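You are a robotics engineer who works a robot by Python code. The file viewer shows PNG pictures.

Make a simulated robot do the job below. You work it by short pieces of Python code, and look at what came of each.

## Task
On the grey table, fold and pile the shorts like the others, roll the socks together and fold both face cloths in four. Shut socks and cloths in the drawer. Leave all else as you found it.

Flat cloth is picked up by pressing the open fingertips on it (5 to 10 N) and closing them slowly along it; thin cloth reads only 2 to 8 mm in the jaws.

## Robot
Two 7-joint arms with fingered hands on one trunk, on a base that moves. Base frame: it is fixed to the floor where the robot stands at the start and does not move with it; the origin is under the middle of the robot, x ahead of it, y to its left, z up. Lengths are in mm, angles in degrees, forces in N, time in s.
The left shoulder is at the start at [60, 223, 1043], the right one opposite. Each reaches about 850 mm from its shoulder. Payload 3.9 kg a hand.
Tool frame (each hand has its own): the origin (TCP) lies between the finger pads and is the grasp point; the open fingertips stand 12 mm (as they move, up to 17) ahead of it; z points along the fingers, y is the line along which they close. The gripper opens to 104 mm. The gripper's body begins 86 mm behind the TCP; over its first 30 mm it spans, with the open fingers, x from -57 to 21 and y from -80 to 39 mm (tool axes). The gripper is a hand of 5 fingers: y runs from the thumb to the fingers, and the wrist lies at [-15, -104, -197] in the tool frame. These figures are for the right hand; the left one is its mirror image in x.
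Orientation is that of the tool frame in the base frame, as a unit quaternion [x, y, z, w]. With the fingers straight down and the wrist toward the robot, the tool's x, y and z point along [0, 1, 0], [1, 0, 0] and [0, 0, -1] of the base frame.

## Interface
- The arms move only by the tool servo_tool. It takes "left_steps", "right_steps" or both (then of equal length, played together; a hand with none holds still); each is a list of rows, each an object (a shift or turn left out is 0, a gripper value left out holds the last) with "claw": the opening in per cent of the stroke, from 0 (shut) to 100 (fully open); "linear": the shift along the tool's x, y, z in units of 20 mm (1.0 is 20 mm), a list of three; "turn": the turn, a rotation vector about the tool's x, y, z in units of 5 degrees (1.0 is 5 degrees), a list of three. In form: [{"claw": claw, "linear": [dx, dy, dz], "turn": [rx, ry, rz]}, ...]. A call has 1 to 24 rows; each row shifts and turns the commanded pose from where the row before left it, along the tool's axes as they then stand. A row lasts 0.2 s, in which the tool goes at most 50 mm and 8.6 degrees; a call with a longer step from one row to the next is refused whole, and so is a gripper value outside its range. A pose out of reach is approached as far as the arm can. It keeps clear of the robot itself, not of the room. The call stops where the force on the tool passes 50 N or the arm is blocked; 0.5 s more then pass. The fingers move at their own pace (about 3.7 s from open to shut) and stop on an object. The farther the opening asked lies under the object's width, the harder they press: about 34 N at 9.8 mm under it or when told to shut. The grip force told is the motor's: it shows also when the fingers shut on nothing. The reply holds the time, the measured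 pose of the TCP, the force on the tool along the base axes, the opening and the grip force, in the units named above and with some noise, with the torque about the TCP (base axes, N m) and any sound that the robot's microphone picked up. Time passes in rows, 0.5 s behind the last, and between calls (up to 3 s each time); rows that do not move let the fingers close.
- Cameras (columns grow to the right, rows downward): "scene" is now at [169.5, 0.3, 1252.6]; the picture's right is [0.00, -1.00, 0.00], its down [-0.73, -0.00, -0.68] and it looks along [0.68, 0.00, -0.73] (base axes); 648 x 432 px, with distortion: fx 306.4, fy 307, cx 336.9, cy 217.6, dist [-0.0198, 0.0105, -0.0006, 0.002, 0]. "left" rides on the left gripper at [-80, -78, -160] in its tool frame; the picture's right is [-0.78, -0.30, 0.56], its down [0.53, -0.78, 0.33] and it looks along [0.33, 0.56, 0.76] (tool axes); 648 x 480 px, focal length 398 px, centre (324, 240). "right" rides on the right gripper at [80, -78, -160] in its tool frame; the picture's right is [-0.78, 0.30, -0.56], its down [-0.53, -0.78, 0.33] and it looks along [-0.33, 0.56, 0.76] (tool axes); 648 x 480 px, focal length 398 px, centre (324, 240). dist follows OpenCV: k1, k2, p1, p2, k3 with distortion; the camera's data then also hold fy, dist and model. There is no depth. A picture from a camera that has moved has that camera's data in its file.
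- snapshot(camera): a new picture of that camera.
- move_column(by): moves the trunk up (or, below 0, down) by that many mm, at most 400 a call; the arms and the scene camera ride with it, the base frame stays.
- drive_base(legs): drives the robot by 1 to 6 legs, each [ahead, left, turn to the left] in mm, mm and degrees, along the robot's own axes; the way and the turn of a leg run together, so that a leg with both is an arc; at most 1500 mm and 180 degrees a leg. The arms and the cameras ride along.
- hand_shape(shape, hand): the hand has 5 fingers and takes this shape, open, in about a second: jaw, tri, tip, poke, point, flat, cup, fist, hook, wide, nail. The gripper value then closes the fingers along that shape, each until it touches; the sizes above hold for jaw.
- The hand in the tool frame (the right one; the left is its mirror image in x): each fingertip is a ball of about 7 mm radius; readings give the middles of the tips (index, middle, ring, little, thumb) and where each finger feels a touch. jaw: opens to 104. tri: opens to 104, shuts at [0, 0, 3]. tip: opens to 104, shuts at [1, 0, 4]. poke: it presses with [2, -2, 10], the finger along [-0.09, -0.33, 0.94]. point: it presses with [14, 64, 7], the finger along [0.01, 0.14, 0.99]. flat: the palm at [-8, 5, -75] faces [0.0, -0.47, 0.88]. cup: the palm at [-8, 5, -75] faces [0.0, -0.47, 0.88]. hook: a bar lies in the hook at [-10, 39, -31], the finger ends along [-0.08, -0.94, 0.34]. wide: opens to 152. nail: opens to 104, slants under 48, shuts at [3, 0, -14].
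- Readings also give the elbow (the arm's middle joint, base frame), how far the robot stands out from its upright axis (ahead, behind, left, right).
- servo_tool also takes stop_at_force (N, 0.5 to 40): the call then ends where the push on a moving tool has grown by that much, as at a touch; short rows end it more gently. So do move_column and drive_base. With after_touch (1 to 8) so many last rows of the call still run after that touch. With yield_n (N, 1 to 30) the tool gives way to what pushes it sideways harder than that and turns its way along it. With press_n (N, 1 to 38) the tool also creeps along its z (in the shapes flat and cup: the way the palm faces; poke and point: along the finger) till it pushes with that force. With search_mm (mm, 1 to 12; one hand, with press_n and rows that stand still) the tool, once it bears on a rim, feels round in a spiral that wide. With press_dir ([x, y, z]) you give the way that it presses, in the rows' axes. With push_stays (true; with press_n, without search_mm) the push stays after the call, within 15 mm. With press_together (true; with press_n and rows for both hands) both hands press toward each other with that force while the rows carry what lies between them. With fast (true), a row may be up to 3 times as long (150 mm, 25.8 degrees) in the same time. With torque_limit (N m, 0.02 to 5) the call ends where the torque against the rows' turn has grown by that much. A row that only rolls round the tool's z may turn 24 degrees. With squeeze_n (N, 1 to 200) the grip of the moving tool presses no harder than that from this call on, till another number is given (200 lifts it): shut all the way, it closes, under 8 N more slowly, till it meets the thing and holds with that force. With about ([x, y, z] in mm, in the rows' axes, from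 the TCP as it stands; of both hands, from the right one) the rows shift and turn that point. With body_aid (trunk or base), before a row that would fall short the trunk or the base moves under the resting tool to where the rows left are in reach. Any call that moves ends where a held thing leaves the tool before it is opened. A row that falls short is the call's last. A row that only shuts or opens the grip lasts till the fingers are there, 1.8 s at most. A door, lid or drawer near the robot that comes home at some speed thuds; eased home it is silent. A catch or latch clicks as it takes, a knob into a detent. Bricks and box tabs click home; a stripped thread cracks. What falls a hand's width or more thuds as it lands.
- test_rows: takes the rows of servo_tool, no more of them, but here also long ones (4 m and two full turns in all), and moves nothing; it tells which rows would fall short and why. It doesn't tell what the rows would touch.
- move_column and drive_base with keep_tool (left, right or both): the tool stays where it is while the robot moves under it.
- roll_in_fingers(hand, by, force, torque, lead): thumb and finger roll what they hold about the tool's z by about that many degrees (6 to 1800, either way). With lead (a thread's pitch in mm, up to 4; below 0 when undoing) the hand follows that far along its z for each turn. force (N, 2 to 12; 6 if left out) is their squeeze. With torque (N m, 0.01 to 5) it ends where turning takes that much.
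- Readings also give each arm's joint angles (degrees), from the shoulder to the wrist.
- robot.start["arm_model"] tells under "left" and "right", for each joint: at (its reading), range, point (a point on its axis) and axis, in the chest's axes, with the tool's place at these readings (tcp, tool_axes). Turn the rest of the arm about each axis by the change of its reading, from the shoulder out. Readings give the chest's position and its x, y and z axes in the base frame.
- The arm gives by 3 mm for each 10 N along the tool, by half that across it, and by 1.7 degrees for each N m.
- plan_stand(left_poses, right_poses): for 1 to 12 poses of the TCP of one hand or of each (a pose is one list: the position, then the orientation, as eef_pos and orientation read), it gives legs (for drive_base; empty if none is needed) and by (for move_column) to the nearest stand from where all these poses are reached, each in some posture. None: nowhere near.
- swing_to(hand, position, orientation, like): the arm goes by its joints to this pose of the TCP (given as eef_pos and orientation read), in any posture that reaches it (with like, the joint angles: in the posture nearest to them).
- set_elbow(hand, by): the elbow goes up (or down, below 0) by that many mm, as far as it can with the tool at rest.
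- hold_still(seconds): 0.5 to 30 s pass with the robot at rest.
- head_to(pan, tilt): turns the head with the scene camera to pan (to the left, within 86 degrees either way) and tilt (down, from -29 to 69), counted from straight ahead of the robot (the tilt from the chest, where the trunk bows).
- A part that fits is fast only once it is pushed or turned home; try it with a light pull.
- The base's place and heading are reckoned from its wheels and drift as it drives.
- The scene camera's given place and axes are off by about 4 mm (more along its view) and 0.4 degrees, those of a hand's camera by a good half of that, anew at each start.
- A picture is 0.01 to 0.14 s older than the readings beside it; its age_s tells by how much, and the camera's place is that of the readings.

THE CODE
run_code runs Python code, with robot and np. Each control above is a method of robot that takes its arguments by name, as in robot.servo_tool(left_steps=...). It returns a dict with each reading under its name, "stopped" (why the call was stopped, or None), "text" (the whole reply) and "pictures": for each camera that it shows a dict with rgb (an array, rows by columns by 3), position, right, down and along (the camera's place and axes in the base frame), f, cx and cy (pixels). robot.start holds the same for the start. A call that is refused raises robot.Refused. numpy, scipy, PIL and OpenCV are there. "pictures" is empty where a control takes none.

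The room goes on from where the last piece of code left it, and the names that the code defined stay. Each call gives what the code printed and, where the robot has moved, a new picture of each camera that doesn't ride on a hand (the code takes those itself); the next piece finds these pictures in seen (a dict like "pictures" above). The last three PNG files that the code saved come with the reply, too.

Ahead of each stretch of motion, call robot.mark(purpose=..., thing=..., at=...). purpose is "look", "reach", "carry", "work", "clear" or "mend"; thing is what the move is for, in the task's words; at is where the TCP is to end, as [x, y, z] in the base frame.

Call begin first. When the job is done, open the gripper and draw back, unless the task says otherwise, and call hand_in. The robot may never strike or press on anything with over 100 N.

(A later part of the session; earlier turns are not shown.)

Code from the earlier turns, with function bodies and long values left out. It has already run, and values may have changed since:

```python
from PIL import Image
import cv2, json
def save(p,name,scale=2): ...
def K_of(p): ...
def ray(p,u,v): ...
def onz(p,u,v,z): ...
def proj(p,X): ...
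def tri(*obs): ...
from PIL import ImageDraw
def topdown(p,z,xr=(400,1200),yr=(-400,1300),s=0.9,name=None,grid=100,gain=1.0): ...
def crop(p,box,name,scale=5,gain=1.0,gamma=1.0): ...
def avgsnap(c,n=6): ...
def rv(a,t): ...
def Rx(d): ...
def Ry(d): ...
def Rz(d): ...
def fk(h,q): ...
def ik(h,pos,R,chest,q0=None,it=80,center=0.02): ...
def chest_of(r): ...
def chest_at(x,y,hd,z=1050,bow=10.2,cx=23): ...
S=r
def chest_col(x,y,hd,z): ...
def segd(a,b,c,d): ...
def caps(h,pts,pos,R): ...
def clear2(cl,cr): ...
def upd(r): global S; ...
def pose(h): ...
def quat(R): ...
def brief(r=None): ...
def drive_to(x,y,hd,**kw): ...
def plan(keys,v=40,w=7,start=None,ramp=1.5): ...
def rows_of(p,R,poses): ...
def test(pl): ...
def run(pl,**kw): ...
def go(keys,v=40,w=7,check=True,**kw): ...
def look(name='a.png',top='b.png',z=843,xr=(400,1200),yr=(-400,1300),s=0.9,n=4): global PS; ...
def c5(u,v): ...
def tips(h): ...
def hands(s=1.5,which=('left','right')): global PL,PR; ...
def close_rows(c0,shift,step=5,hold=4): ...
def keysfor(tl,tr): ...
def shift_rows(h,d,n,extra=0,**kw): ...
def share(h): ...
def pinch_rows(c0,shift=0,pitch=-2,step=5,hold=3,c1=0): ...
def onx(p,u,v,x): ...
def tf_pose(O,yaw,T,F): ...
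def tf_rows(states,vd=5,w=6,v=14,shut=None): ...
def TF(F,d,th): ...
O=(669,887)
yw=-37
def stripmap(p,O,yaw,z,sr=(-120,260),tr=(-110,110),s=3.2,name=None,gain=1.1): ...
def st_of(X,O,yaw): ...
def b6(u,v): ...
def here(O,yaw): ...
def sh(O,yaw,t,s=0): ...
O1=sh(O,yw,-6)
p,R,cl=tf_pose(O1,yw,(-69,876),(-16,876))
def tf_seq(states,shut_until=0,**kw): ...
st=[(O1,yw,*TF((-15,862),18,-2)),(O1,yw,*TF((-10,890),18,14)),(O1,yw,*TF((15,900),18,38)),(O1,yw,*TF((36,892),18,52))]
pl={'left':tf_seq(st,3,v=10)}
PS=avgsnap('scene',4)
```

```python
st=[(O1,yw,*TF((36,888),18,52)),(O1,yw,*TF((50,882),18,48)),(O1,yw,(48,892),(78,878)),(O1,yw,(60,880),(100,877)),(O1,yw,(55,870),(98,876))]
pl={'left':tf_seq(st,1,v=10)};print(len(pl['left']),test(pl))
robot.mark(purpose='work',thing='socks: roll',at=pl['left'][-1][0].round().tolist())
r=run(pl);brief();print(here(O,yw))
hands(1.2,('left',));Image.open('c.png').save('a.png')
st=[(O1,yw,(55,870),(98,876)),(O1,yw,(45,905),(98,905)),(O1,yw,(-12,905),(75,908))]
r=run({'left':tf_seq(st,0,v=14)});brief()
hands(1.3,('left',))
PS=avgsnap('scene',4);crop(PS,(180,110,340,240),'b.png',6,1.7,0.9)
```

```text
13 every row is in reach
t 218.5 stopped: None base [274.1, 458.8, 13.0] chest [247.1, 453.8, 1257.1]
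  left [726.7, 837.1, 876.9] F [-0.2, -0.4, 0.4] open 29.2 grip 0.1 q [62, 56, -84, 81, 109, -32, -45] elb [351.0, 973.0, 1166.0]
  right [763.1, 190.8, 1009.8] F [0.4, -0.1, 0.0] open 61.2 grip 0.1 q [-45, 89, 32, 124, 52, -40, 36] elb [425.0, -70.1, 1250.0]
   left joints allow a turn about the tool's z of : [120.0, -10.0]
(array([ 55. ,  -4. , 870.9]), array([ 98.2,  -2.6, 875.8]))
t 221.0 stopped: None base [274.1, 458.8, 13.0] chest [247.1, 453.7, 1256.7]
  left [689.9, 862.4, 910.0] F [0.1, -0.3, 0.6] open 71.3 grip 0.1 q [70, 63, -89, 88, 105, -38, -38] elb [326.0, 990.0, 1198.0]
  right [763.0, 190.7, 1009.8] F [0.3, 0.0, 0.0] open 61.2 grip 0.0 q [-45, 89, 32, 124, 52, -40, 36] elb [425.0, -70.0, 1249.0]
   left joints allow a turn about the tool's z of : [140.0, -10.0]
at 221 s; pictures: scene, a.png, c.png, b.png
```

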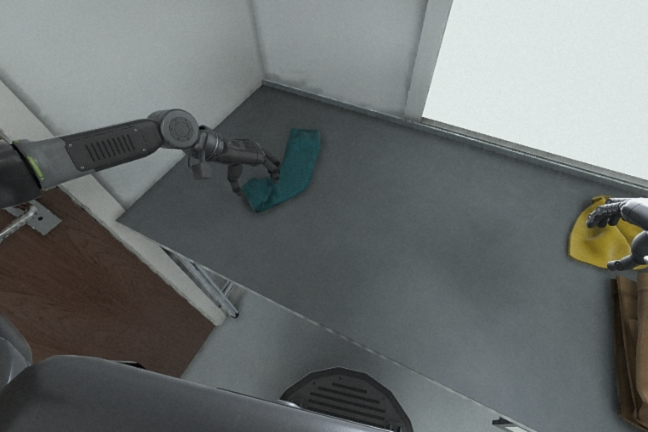

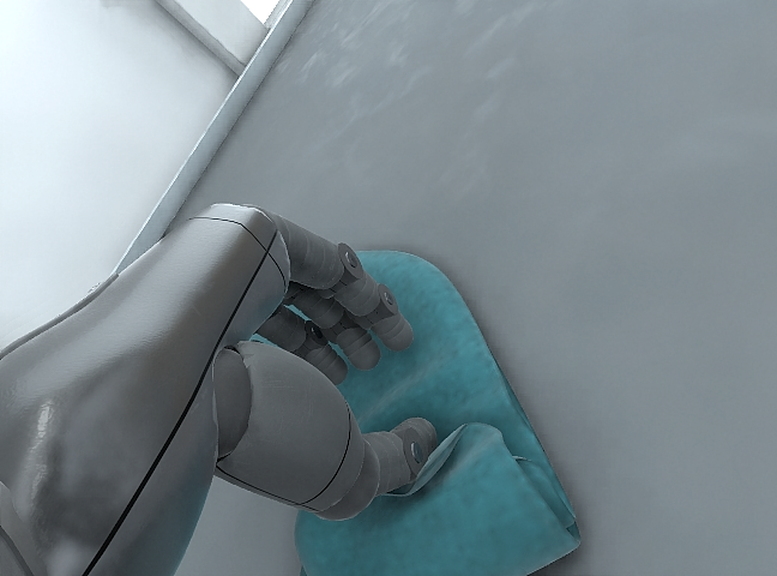

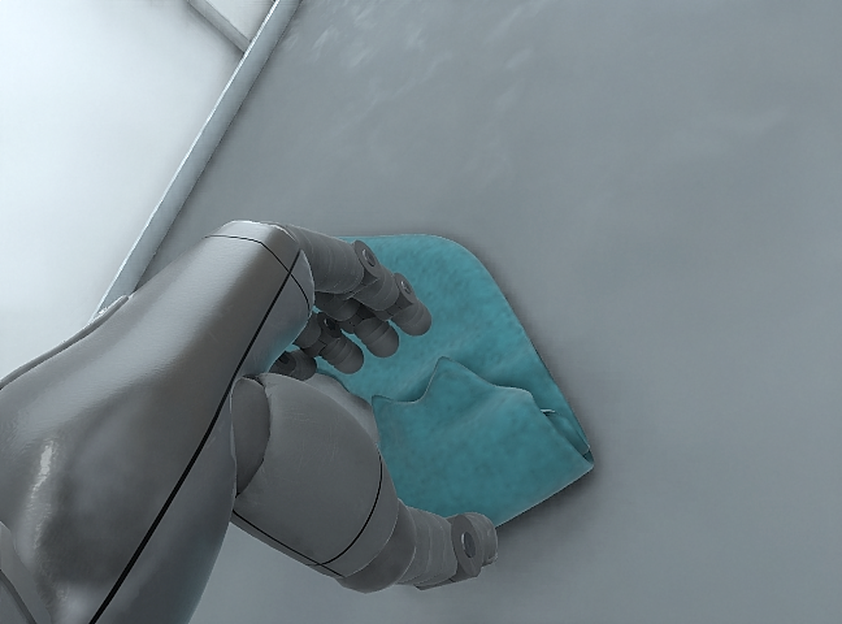

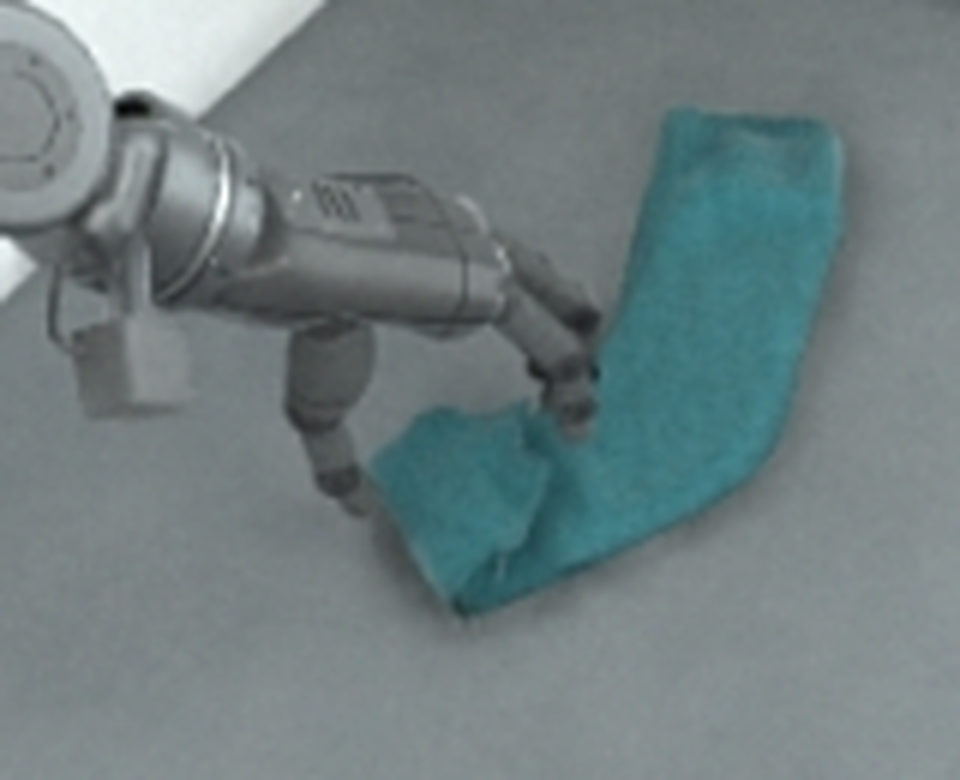

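```python
stripmap(PL,O,yw,866,name='a.png');stripmap(PS,O,yw,866,name='b.png',gain=1.7)
for a,b in (((594,464),(463,612)),((442,357),(548,465)),((374,396),(527,403)),((528,392),(530,530))):
    X,e=tri((PL,a[0]/1.3,a[1]/1.3),(PS,*b6(*b)));print(st_of(X,O,yw),e)
crop(PL,(250,230,480,430),'c.png',5,1.2,0.9)
```

```text
[  3.3 -39.  850.2] [1.1, 1.1]
[ 59.5  -9.8 885.6] [2.3, 2.3]
[ 64.6  32.  880.3] [2.6, 2.6]
[ 38.4 -30.  869.1] [3.7, 3.7]
at 221 s; pictures: a.png, b.png, c.png
```

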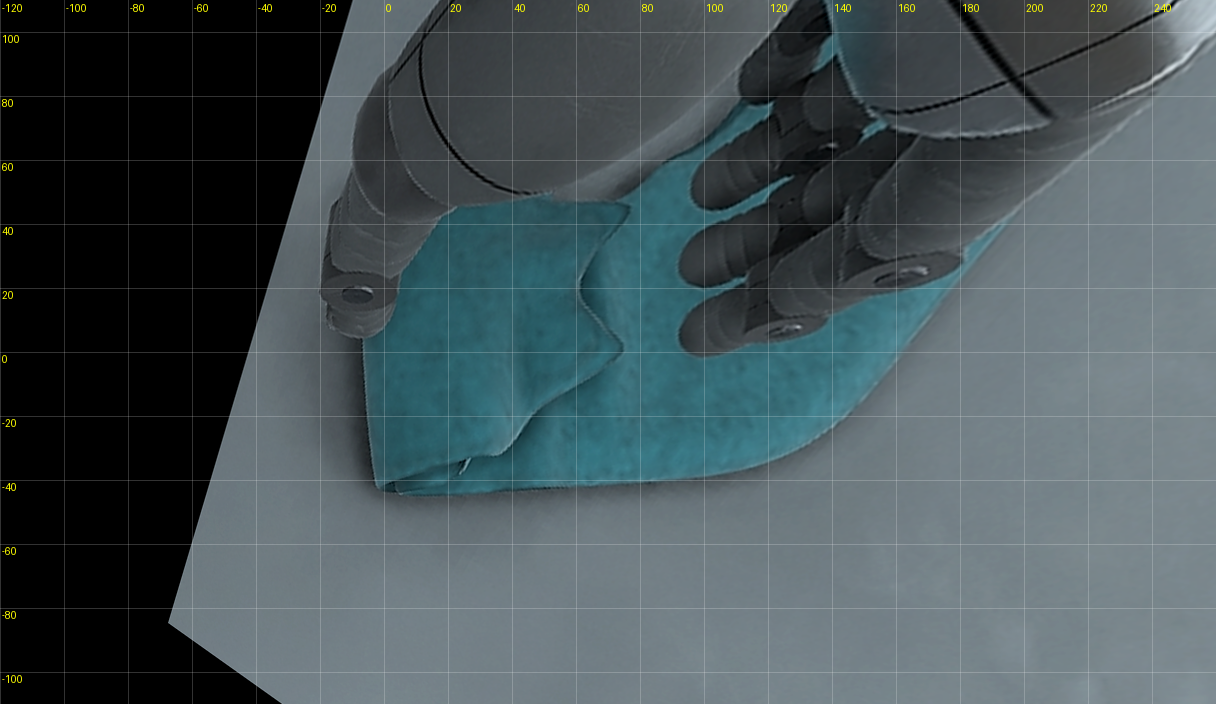

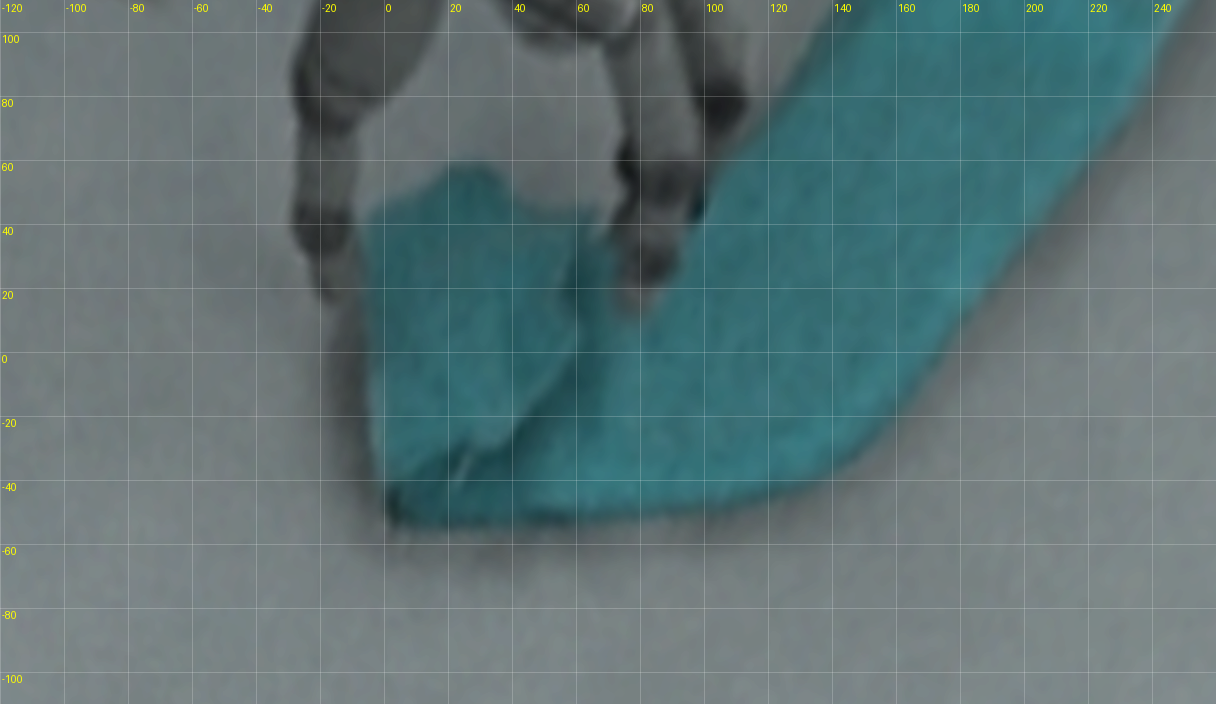

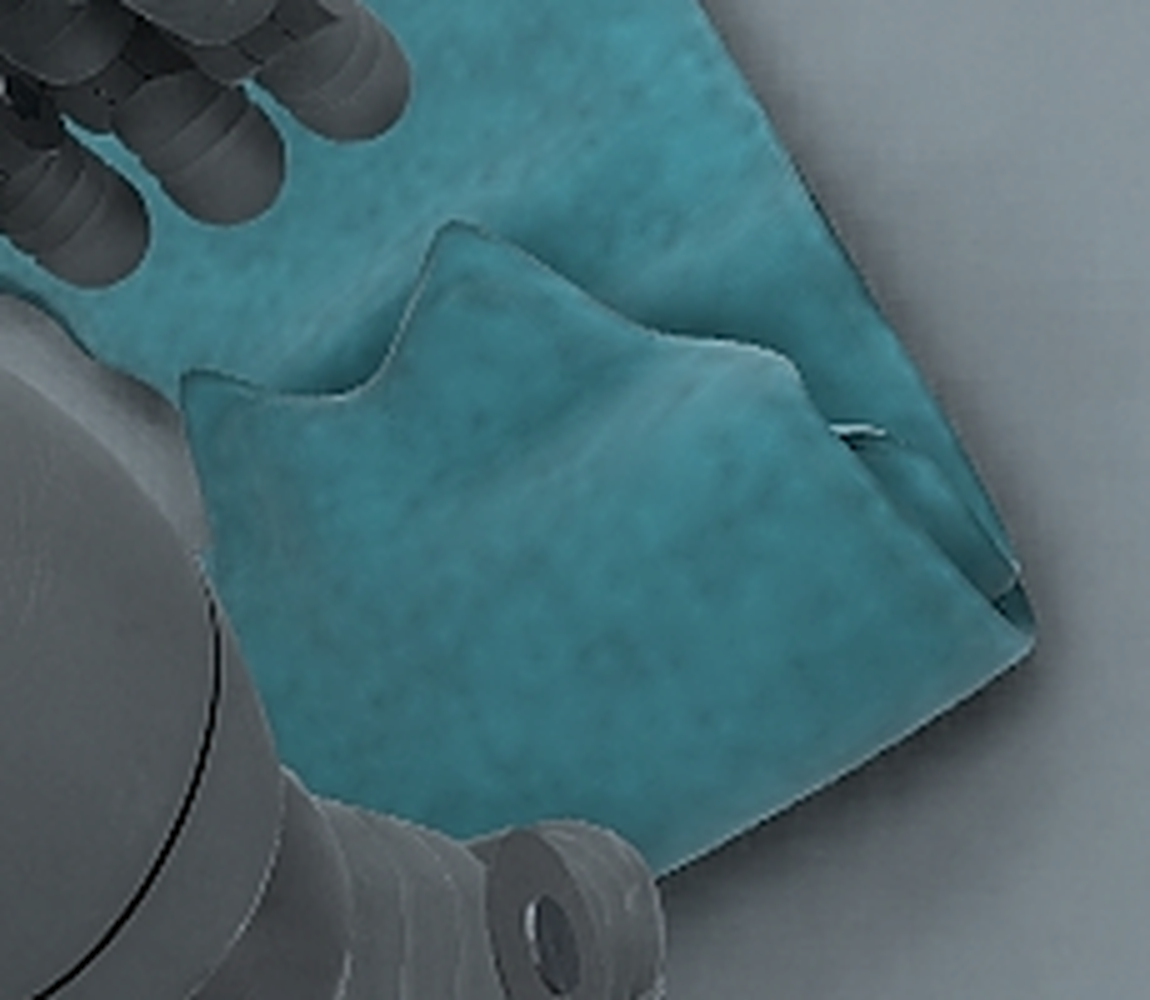

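```python
def run_resume(pl,h='left',**kw):
    import re
    rest=list(pl[h])
    while rest:
        seg=rest[:24];p,R=pose(h)
        r=upd(robot.servo_tool(**{h+'_steps':rows_of(p,R,seg)},**kw))
        if r['stopped'] and 'left the tool' in r['stopped']:
            k=int(re.search(r'row (\d+)',r['stopped']).group(1));print('  (call ended in row',k,'- going on)');rest=rest[max(1,k-1):]
        elif r['stopped'] or any('short' in k for k in r): print(r['stopped']);break
        else: rest=rest[24:]
    return r
def cur(O,yw):
    p,R=pose('left');th=np.degrees(np.arcsin((R[:,1]*-1)[2]));t=tips('left');d=np.linalg.norm((t[0]+t[1])/2-t[4])
    m=st_of(p+R[:,2]*3.5,O,yw);e=np.array([np.cos(np.radians(th)),-np.sin(np.radians(th))])
    return (sh(O,yw,m[1]),yw,np.array([m[0],m[2]])-e*d/2,np.array([m[0],m[2]])+e*d/2)
O2=sh(O,yw,-3)
st=[cur(O,yw),(O2,yw,(-20,890),(48,900)),(O2,yw,(-18,863.5),(48,871)),(O2,yw,(-7,864),(48,871)),(O2,yw,(-1,886),(48,871)),(O2,yw,(14,892),(48,872))]
pl={'left':tf_seq(st,0,v=10,w=5,vd=4)};print(len(pl['left']),test(pl))
robot.mark(purpose='work',thing='socks: roll',at=pl['left'][-1][0].round().tolist())
r=run_resume(pl);brief();print(here(O,yw))
hands(1.3,('left',))
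PS=avgsnap('scene',4);crop(PS,(180,110,340,240),'b.png',6,1.7,0.9)
```

```text
19 every row is in reach
t 225.4 stopped: None base [274.1, 458.8, 13.0] chest [247.8, 453.4, 1255.7]
  left [694.0, 865.4, 885.0] F [0.8, -0.5, -0.9] open 20.2 grip 3.5 q [80, 43, -101, 73, 90, -65, -20] elb [432.0, 939.0, 1208.9]
  right [763.6, 190.5, 1009.5] F [0.2, 0.1, -0.3] open 61.2 grip 0.0 q [-45, 89, 32, 124, 53, -40, 36] elb [425.0, -70.0, 1248.0]
   left joints allow a turn about the tool's z of : [50.0, -160.0]
(array([ 26.2,  -3.2, 888.7]), array([4.51e+01, 4.00e-01, 8.74e+02]))
at 226 s; pictures: scene, c.png, b.png
```

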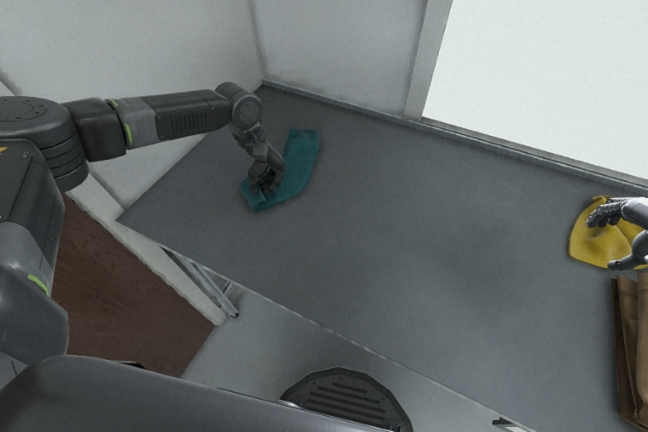

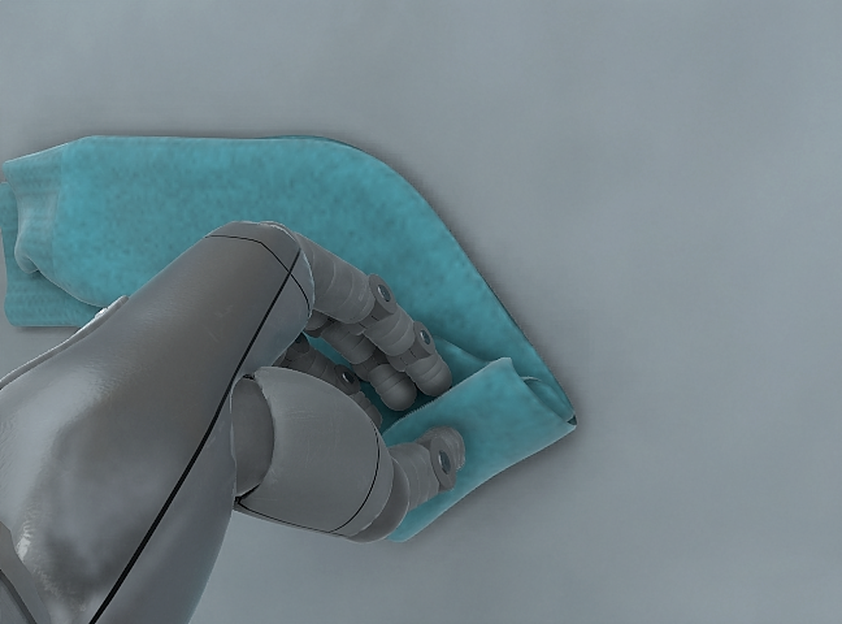

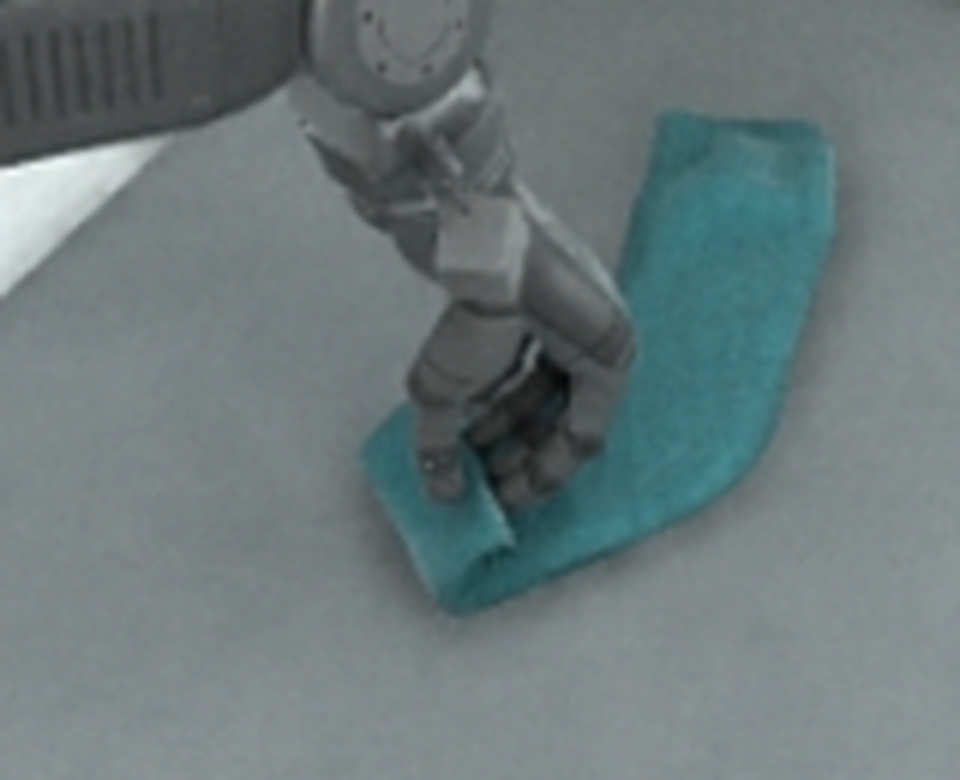

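```python
st=[cur(O,yw),(O2,yw,(5,900),(48,888)),(O2,yw,(-22,888),(34,892)),(O2,yw,(-22,870),(34,876))]
pl={'left':tf_seq(st,0,v=10,w=6,vd=5)};print(len(pl['left']),test(pl))
robot.mark(purpose='mend',thing='socks: take the packet anew to roll it',at=pl['left'][-1][0].round().tolist())
r=run_resume(pl);cl=pl['left'][-1][2]
r=upd(robot.servo_tool(left_steps=shift_rows('left',[0,0,-5],2,4,claw=cl),press_n=5));brief();print(share('left'),here(O,yw),S.get('left_touch'))
hands(1.3,('left',));stripmap(PL,O,yw,866,sr=(-80,160),name='a.png')
```

```text
10 every row is in reach
t 229.9 stopped: None base [274.1, 458.8, 13.0] chest [246.6, 453.3, 1256.4]
  left [671.5, 881.4, 871.2] F [-0.8, -0.1, 4.2] open 41.4 grip 0.0 q [60, 65, -86, 85, 117, -32, -55] elb [305.0, 992.0, 1180.0]
  right [762.6, 190.4, 1009.9] F [0.4, 0.1, -0.3] open 61.2 grip 0.1 q [-45, 89, 32, 124, 53, -40, 36] elb [425.0, -70.0, 1249.0]
   left_mean force : [-0.37, -0.14, 4.03]
   right_mean force : [0.34, -0.1, -0.28]
   left joints allow a turn about the tool's z of : [130.0, -10.0]
[21. 22. -3.] (array([-23.1,  -3.5, 864.7]), array([ 3.360e+01, -3.000e-01,  8.704e+02])) None
at 230 s; pictures: scene, c.png, a.png
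```

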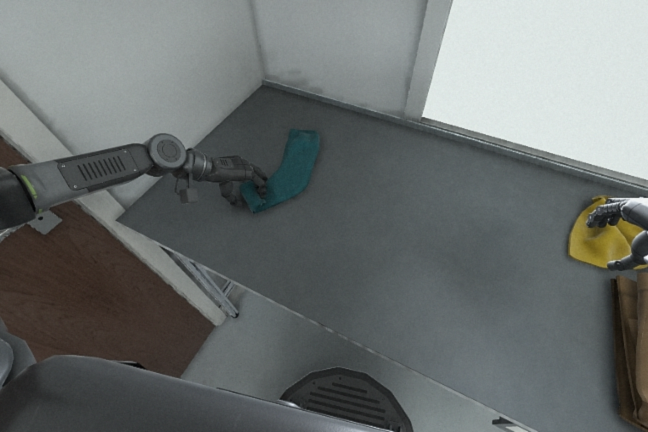

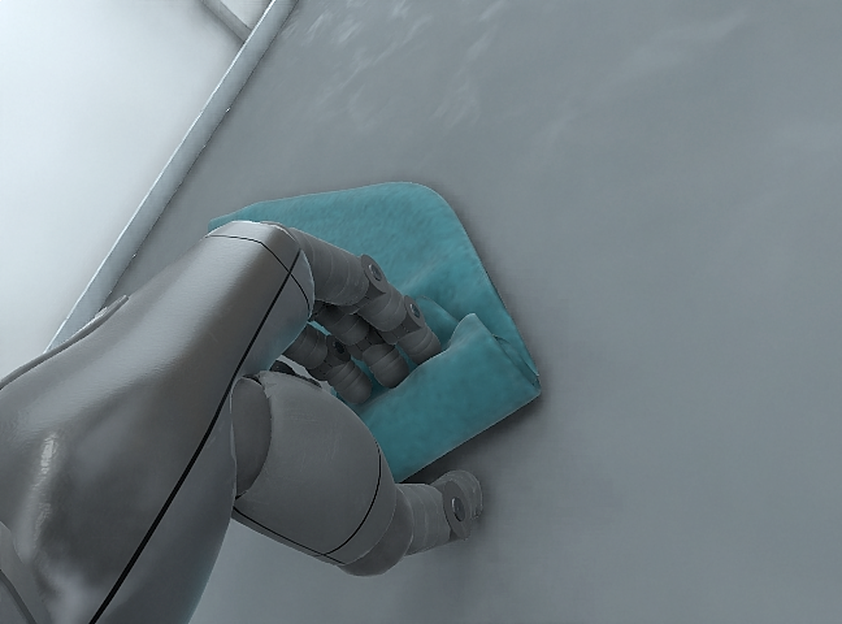

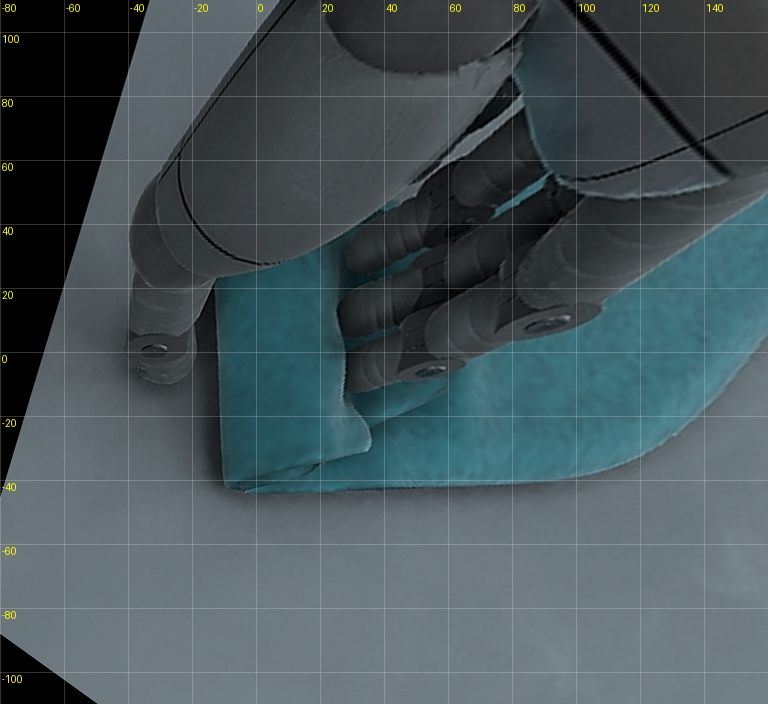

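```python
st=[cur(O,yw),(O2,yw,(-20,862),(34,870)),(O2,yw,(8,862),(35,870))]
sq=tf_seq(st,0,v=10,w=3,vd=4);sq+=[(sq[-1][0],sq[-1][1],0)]*3
robot.mark(purpose='work',thing='socks: roll',at=sq[-1][0].round().tolist())
r=run_resume({'left':sq},squeeze_n=12);brief();print(share('left'),here(O,yw),S.get('left_touch'))
hands(1.3,('left',));crop(PL,(250,200,480,430),'a.png',4,1.2,0.9)
PS=avgsnap('scene',4);crop(PS,(180,110,340,240),'b.png',6,1.7,0.9)
```

```text
t 232.6 stopped: None base [274.1, 458.8, 13.0] chest [246.5, 453.4, 1256.4]
  left [683.9, 871.8, 869.4] F [-0.9, 0.2, 5.3] open 16.6 grip 11.7 q [49, 64, -75, 82, 132, -30, -73] elb [293.0, 987.0, 1156.0]
  right [762.6, 190.4, 1010.0] F [0.4, -0.3, 0.0] open 61.2 grip 0.0 q [-45, 89, 32, 124, 53, -40, 36] elb [425.0, -70.0, 1249.0]
   left_mean force : [-0.89, 0.21, 5.28]
   right_mean force : [0.39, -0.21, -0.14]
   left joints allow a turn about the tool's z of : [130.0, -20.0]
[17.  1. -1.] (array([ 14.2,  -4.5, 866.9]), array([ 35.6,  -0. , 869.5])) None
at 233 s; pictures: scene, c.png, a.png, b.png
```

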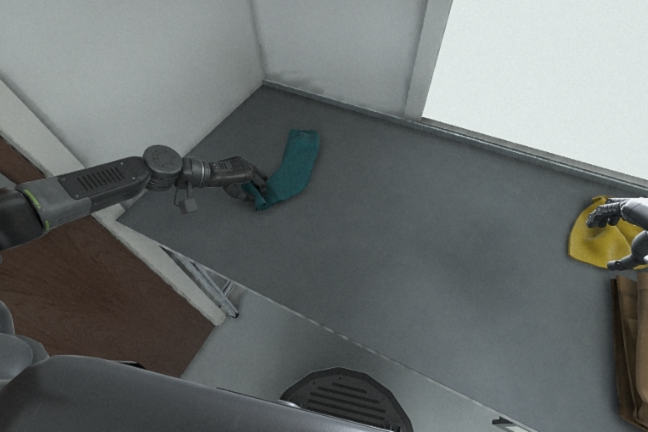

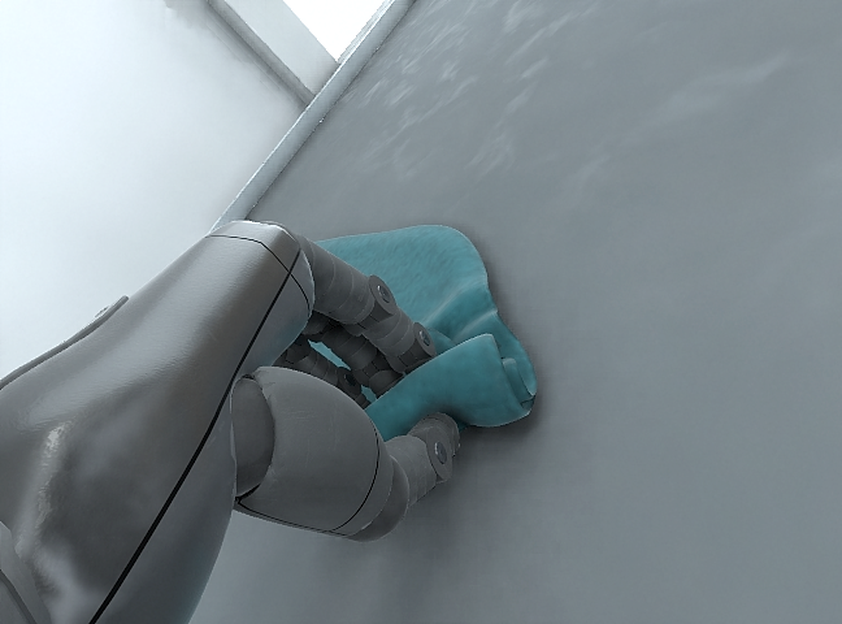

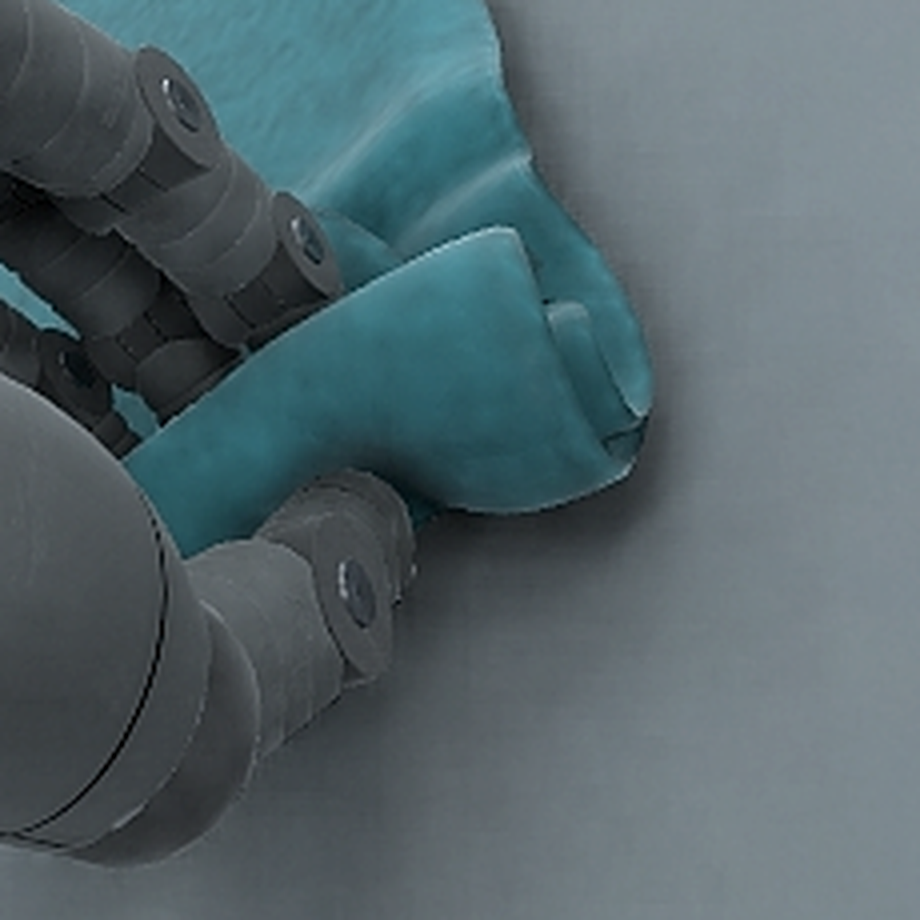

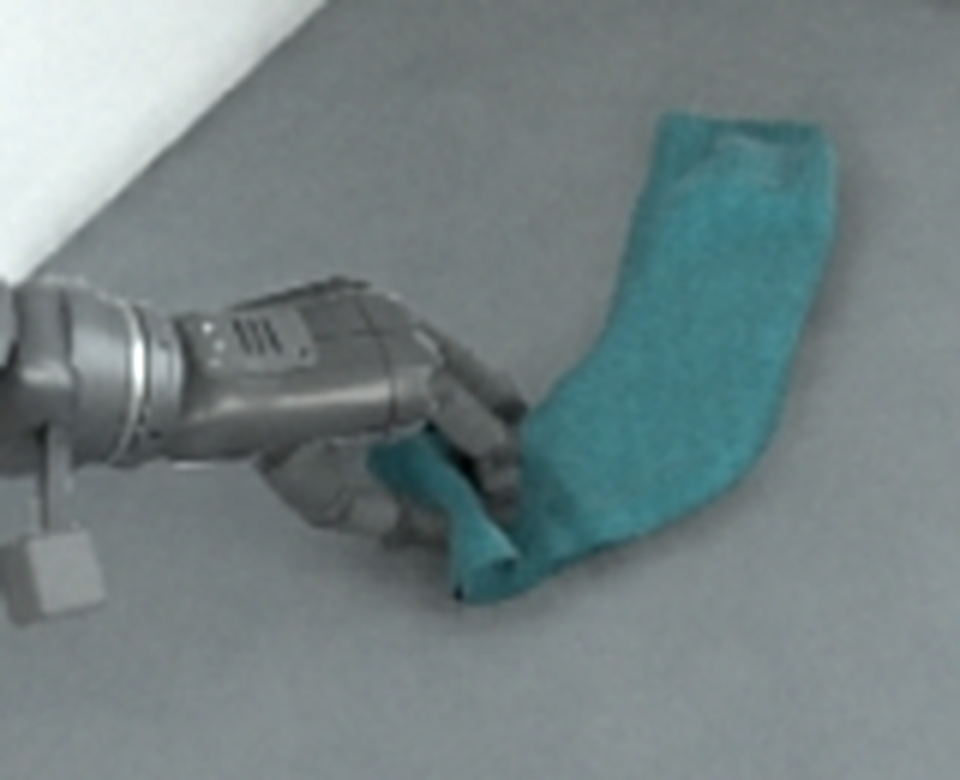

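```python
st=[(O2,yw,*TF((35,868),22,-17)),(O2,yw,*TF((28,884),22,15)),(O2,yw,*TF((0,885),22,70))]
pl={'left':tf_seq(st,2,v=8,w=7)};print(len(pl['left']),test(pl))
robot.mark(purpose='work',thing='socks: roll',at=pl['left'][-1][0].round().tolist())
r=run(pl);brief();print(here(O,yw))
hands(1.3,('left',))
PS=avgsnap('scene',4);crop(PS,(180,110,340,240),'b.png',6,1.7,0.9)
```

```text
13 every row is in reach
t 236.5 stopped: None base [274.1, 458.8, 13.0] chest [248.3, 452.6, 1257.0]
  left [666.5, 884.8, 894.0] F [1.6, 0.1, -0.6] open 7.9 grip 12.3 q [79, 18, -115, 40, 90, -94, -26] elb [520.0, 829.0, 1188.0]
  right [763.8, 190.0, 1009.3] F [0.2, 0.2, -0.1] open 61.2 grip 0.1 q [-45, 89, 32, 124, 52, -40, 36] elb [425.0, -70.0, 1250.0]
   left joints allow a turn about the tool's z of : [10.0, -120.0]
(array([ -6.2,  -3.7, 903.7]), array([-6.000e-01, -1.000e+00,  8.826e+02]))
at 237 s; pictures: scene, c.png, b.png
```

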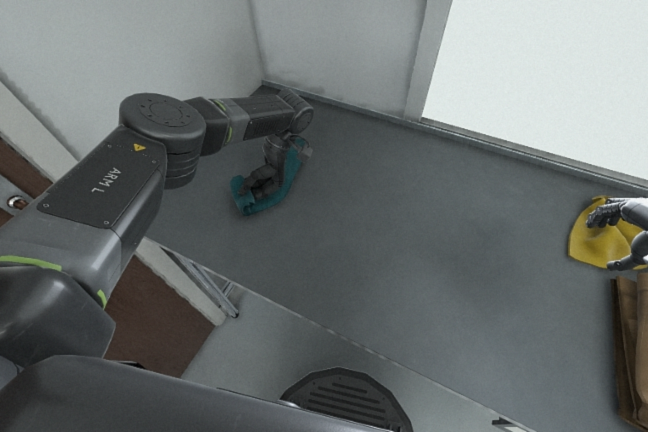

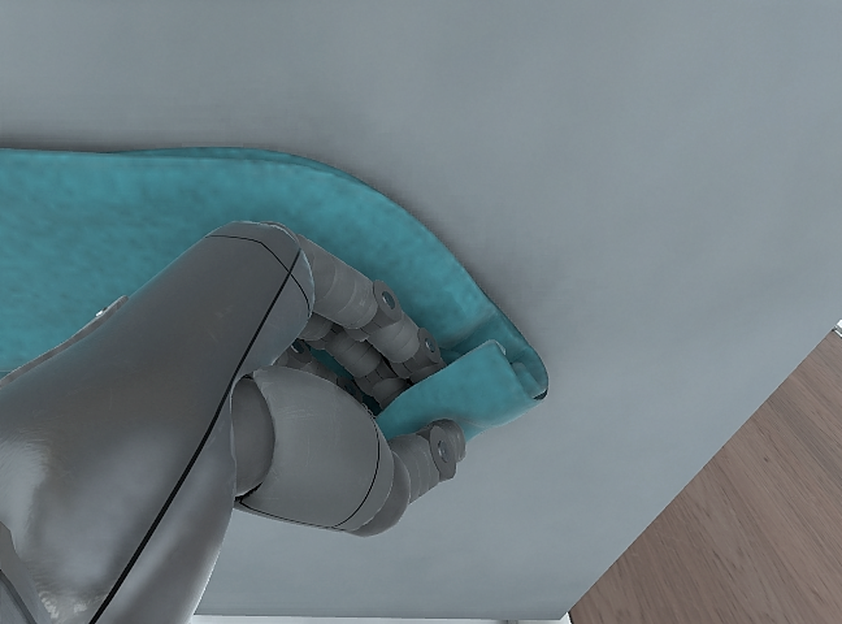

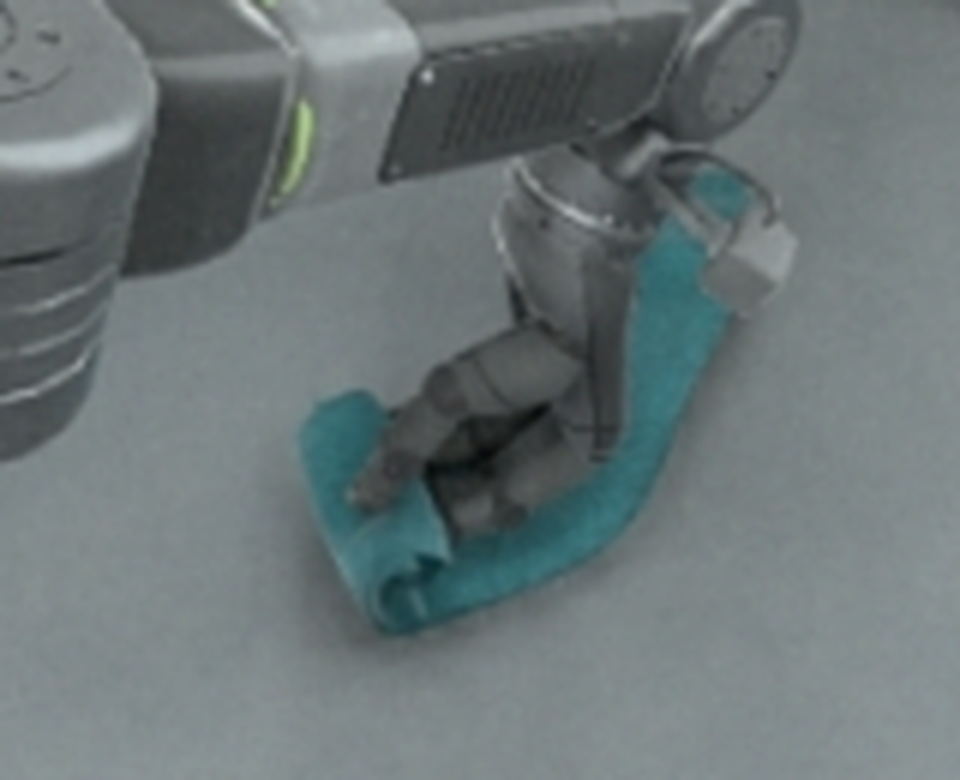

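```python
st=[(O2,yw,*TF((-1,883),22,70)),(O2,yw,(3,899),(22,876)),(O2,yw,(18,894),(52,873)),(O2,yw,(40,883),(82,873))]
pl={'left':tf_seq(st,0,v=9,w=6)};print(len(pl['left']),test(pl))
robot.mark(purpose='work',thing='socks: roll',at=pl['left'][-1][0].round().tolist())
r=run_resume(pl);brief();print(here(O,yw))
PS=avgsnap('scene',4);crop(PS,(180,110,340,240),'a.png',5,1.7,0.9)
st=[cur(O,yw),(O2,yw,(30,912),(82,905)),(O2,yw,(-25,908),(62,908))]
r=run_resume({'left':tf_seq(st,0,v=14)});brief()
hands(1.3,('left',))
PS=avgsnap('scene',4);crop(PS,(180,110,340,240),'b.png',5,1.7,0.9)
```

```text
12 every row is in reach
t 239.5 stopped: None base [274.1, 458.8, 13.0] chest [247.6, 453.5, 1256.7]
  left [716.5, 848.3, 881.8] F [-0.2, -0.5, 0.1] open 27.7 grip 0.0 q [76, 49, -97, 77, 95, -49, -25] elb [402.0, 957.0, 1199.0]
  right [763.5, 190.6, 1009.6] F [0.2, -0.2, -0.3] open 61.2 grip 0.0 q [-45, 89, 32, 124, 52, -40, 36] elb [425.0, -70.0, 1249.0]
   left joints allow a turn about the tool's z of : [60.0, -180.0]
(array([ 38.9,  -1.8, 884.6]), array([8.070e+01, 2.000e-01, 8.732e+02]))
t 242.2 stopped: None base [274.1, 458.8, 13.0] chest [247.3, 453.7, 1257.6]
  left [681.8, 873.1, 910.6] F [0.1, -0.6, 0.2] open 71.3 grip 0.0 q [72, 64, -91, 88, 105, -39, -38] elb [323.0, 992.0, 1206.0]
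  right [763.2, 190.7, 1009.7] F [0.3, -0.2, -0.4] open 61.2 grip 0.1 q [-45, 89, 32, 124, 52, -40, 36] elb [425.0, -70.0, 1250.0]
   left joints allow a turn about the tool's z of : [140.0, -10.0]
at 242 s; pictures: scene, a.png, c.png, b.png
```

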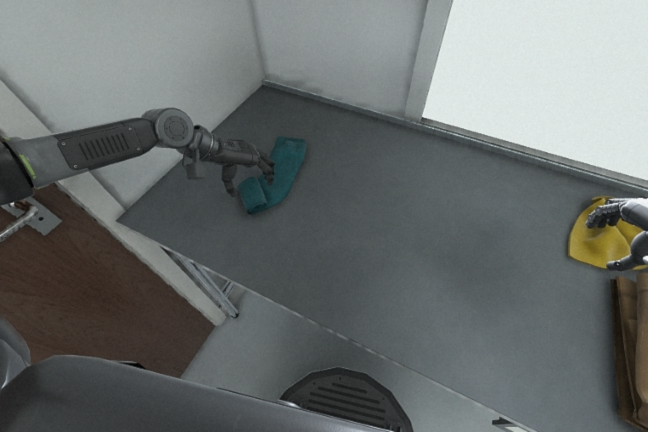

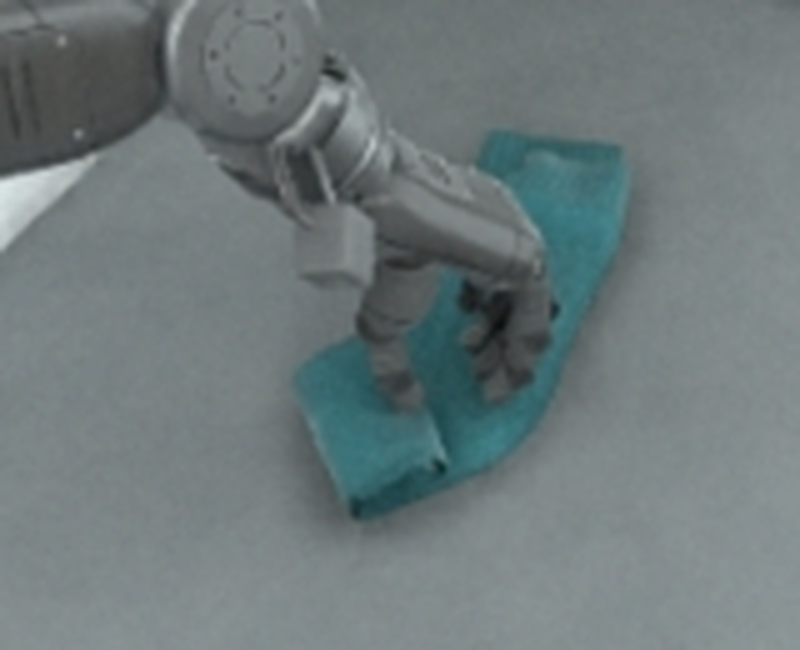

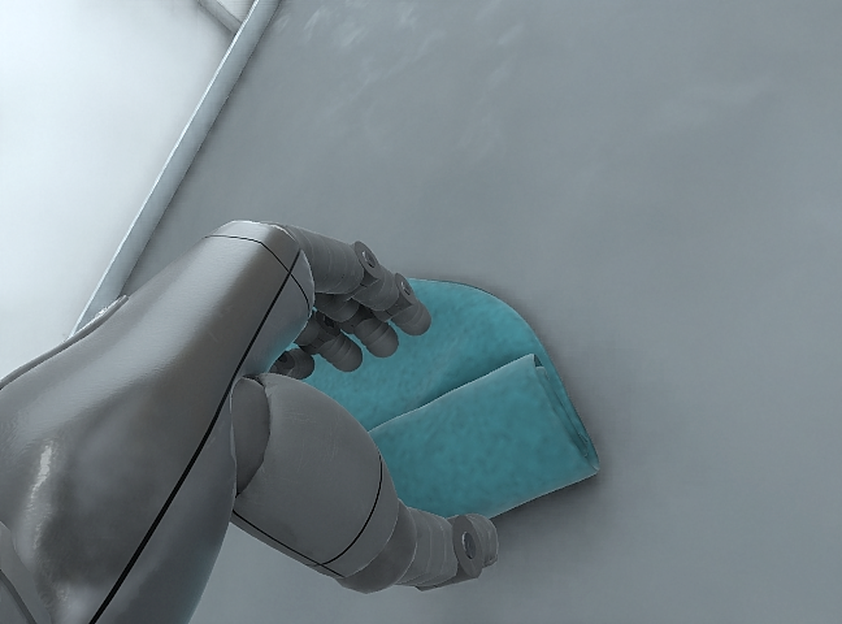

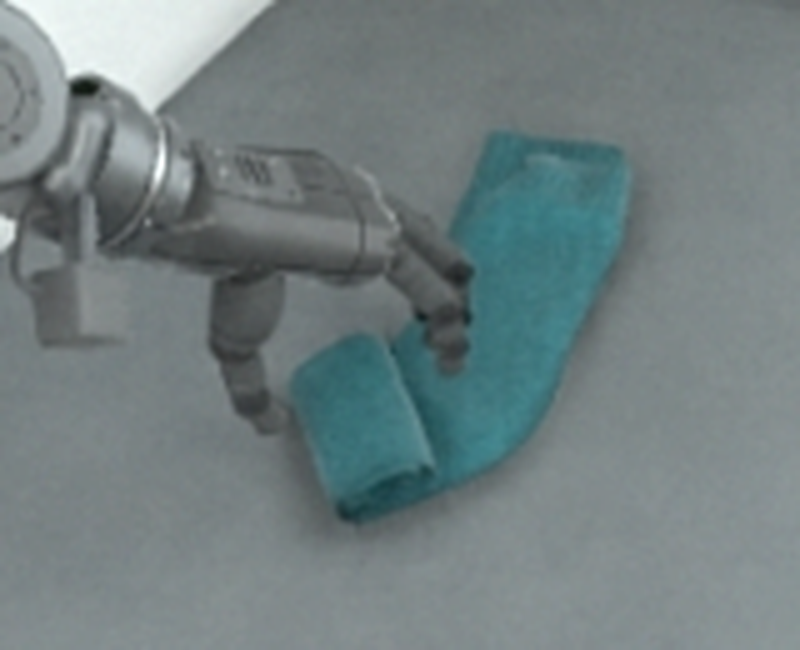

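```python
def maps(O,yw,z,sr=(-80,220),tr=(-80,260),s=2.3):
    a=stripmap(PL,O,yw,z,sr,tr,s);b=stripmap(PS,O,yw,z,sr,tr,s,gain=1.7)
    im=Image.new('RGB',(a.width*2,a.height));im.paste(a,(0,0));im.paste(b,(a.width,0));im.save('a.png')
maps(O,yw,866)
def b5(u,v): return 180+u/5-0.4,110+v/5-0.4
for a,b in (((598,467),(345,517)),((534,354),(428,465))):
    X,e=tri((PL,a[0]/1.3,a[1]/1.3),(PS,*b5(*b)));print(st_of(X,O,yw),e)
crop(PL,(270,220,500,420),'c.png',5,1.2,0.9)
```

```text
[-15.  -37.2 856.2] [0.2, 0.2]
[ 31.1 -39.4 873.6] [1.1, 1.1]
at 242 s; pictures: a.png, c.png
```

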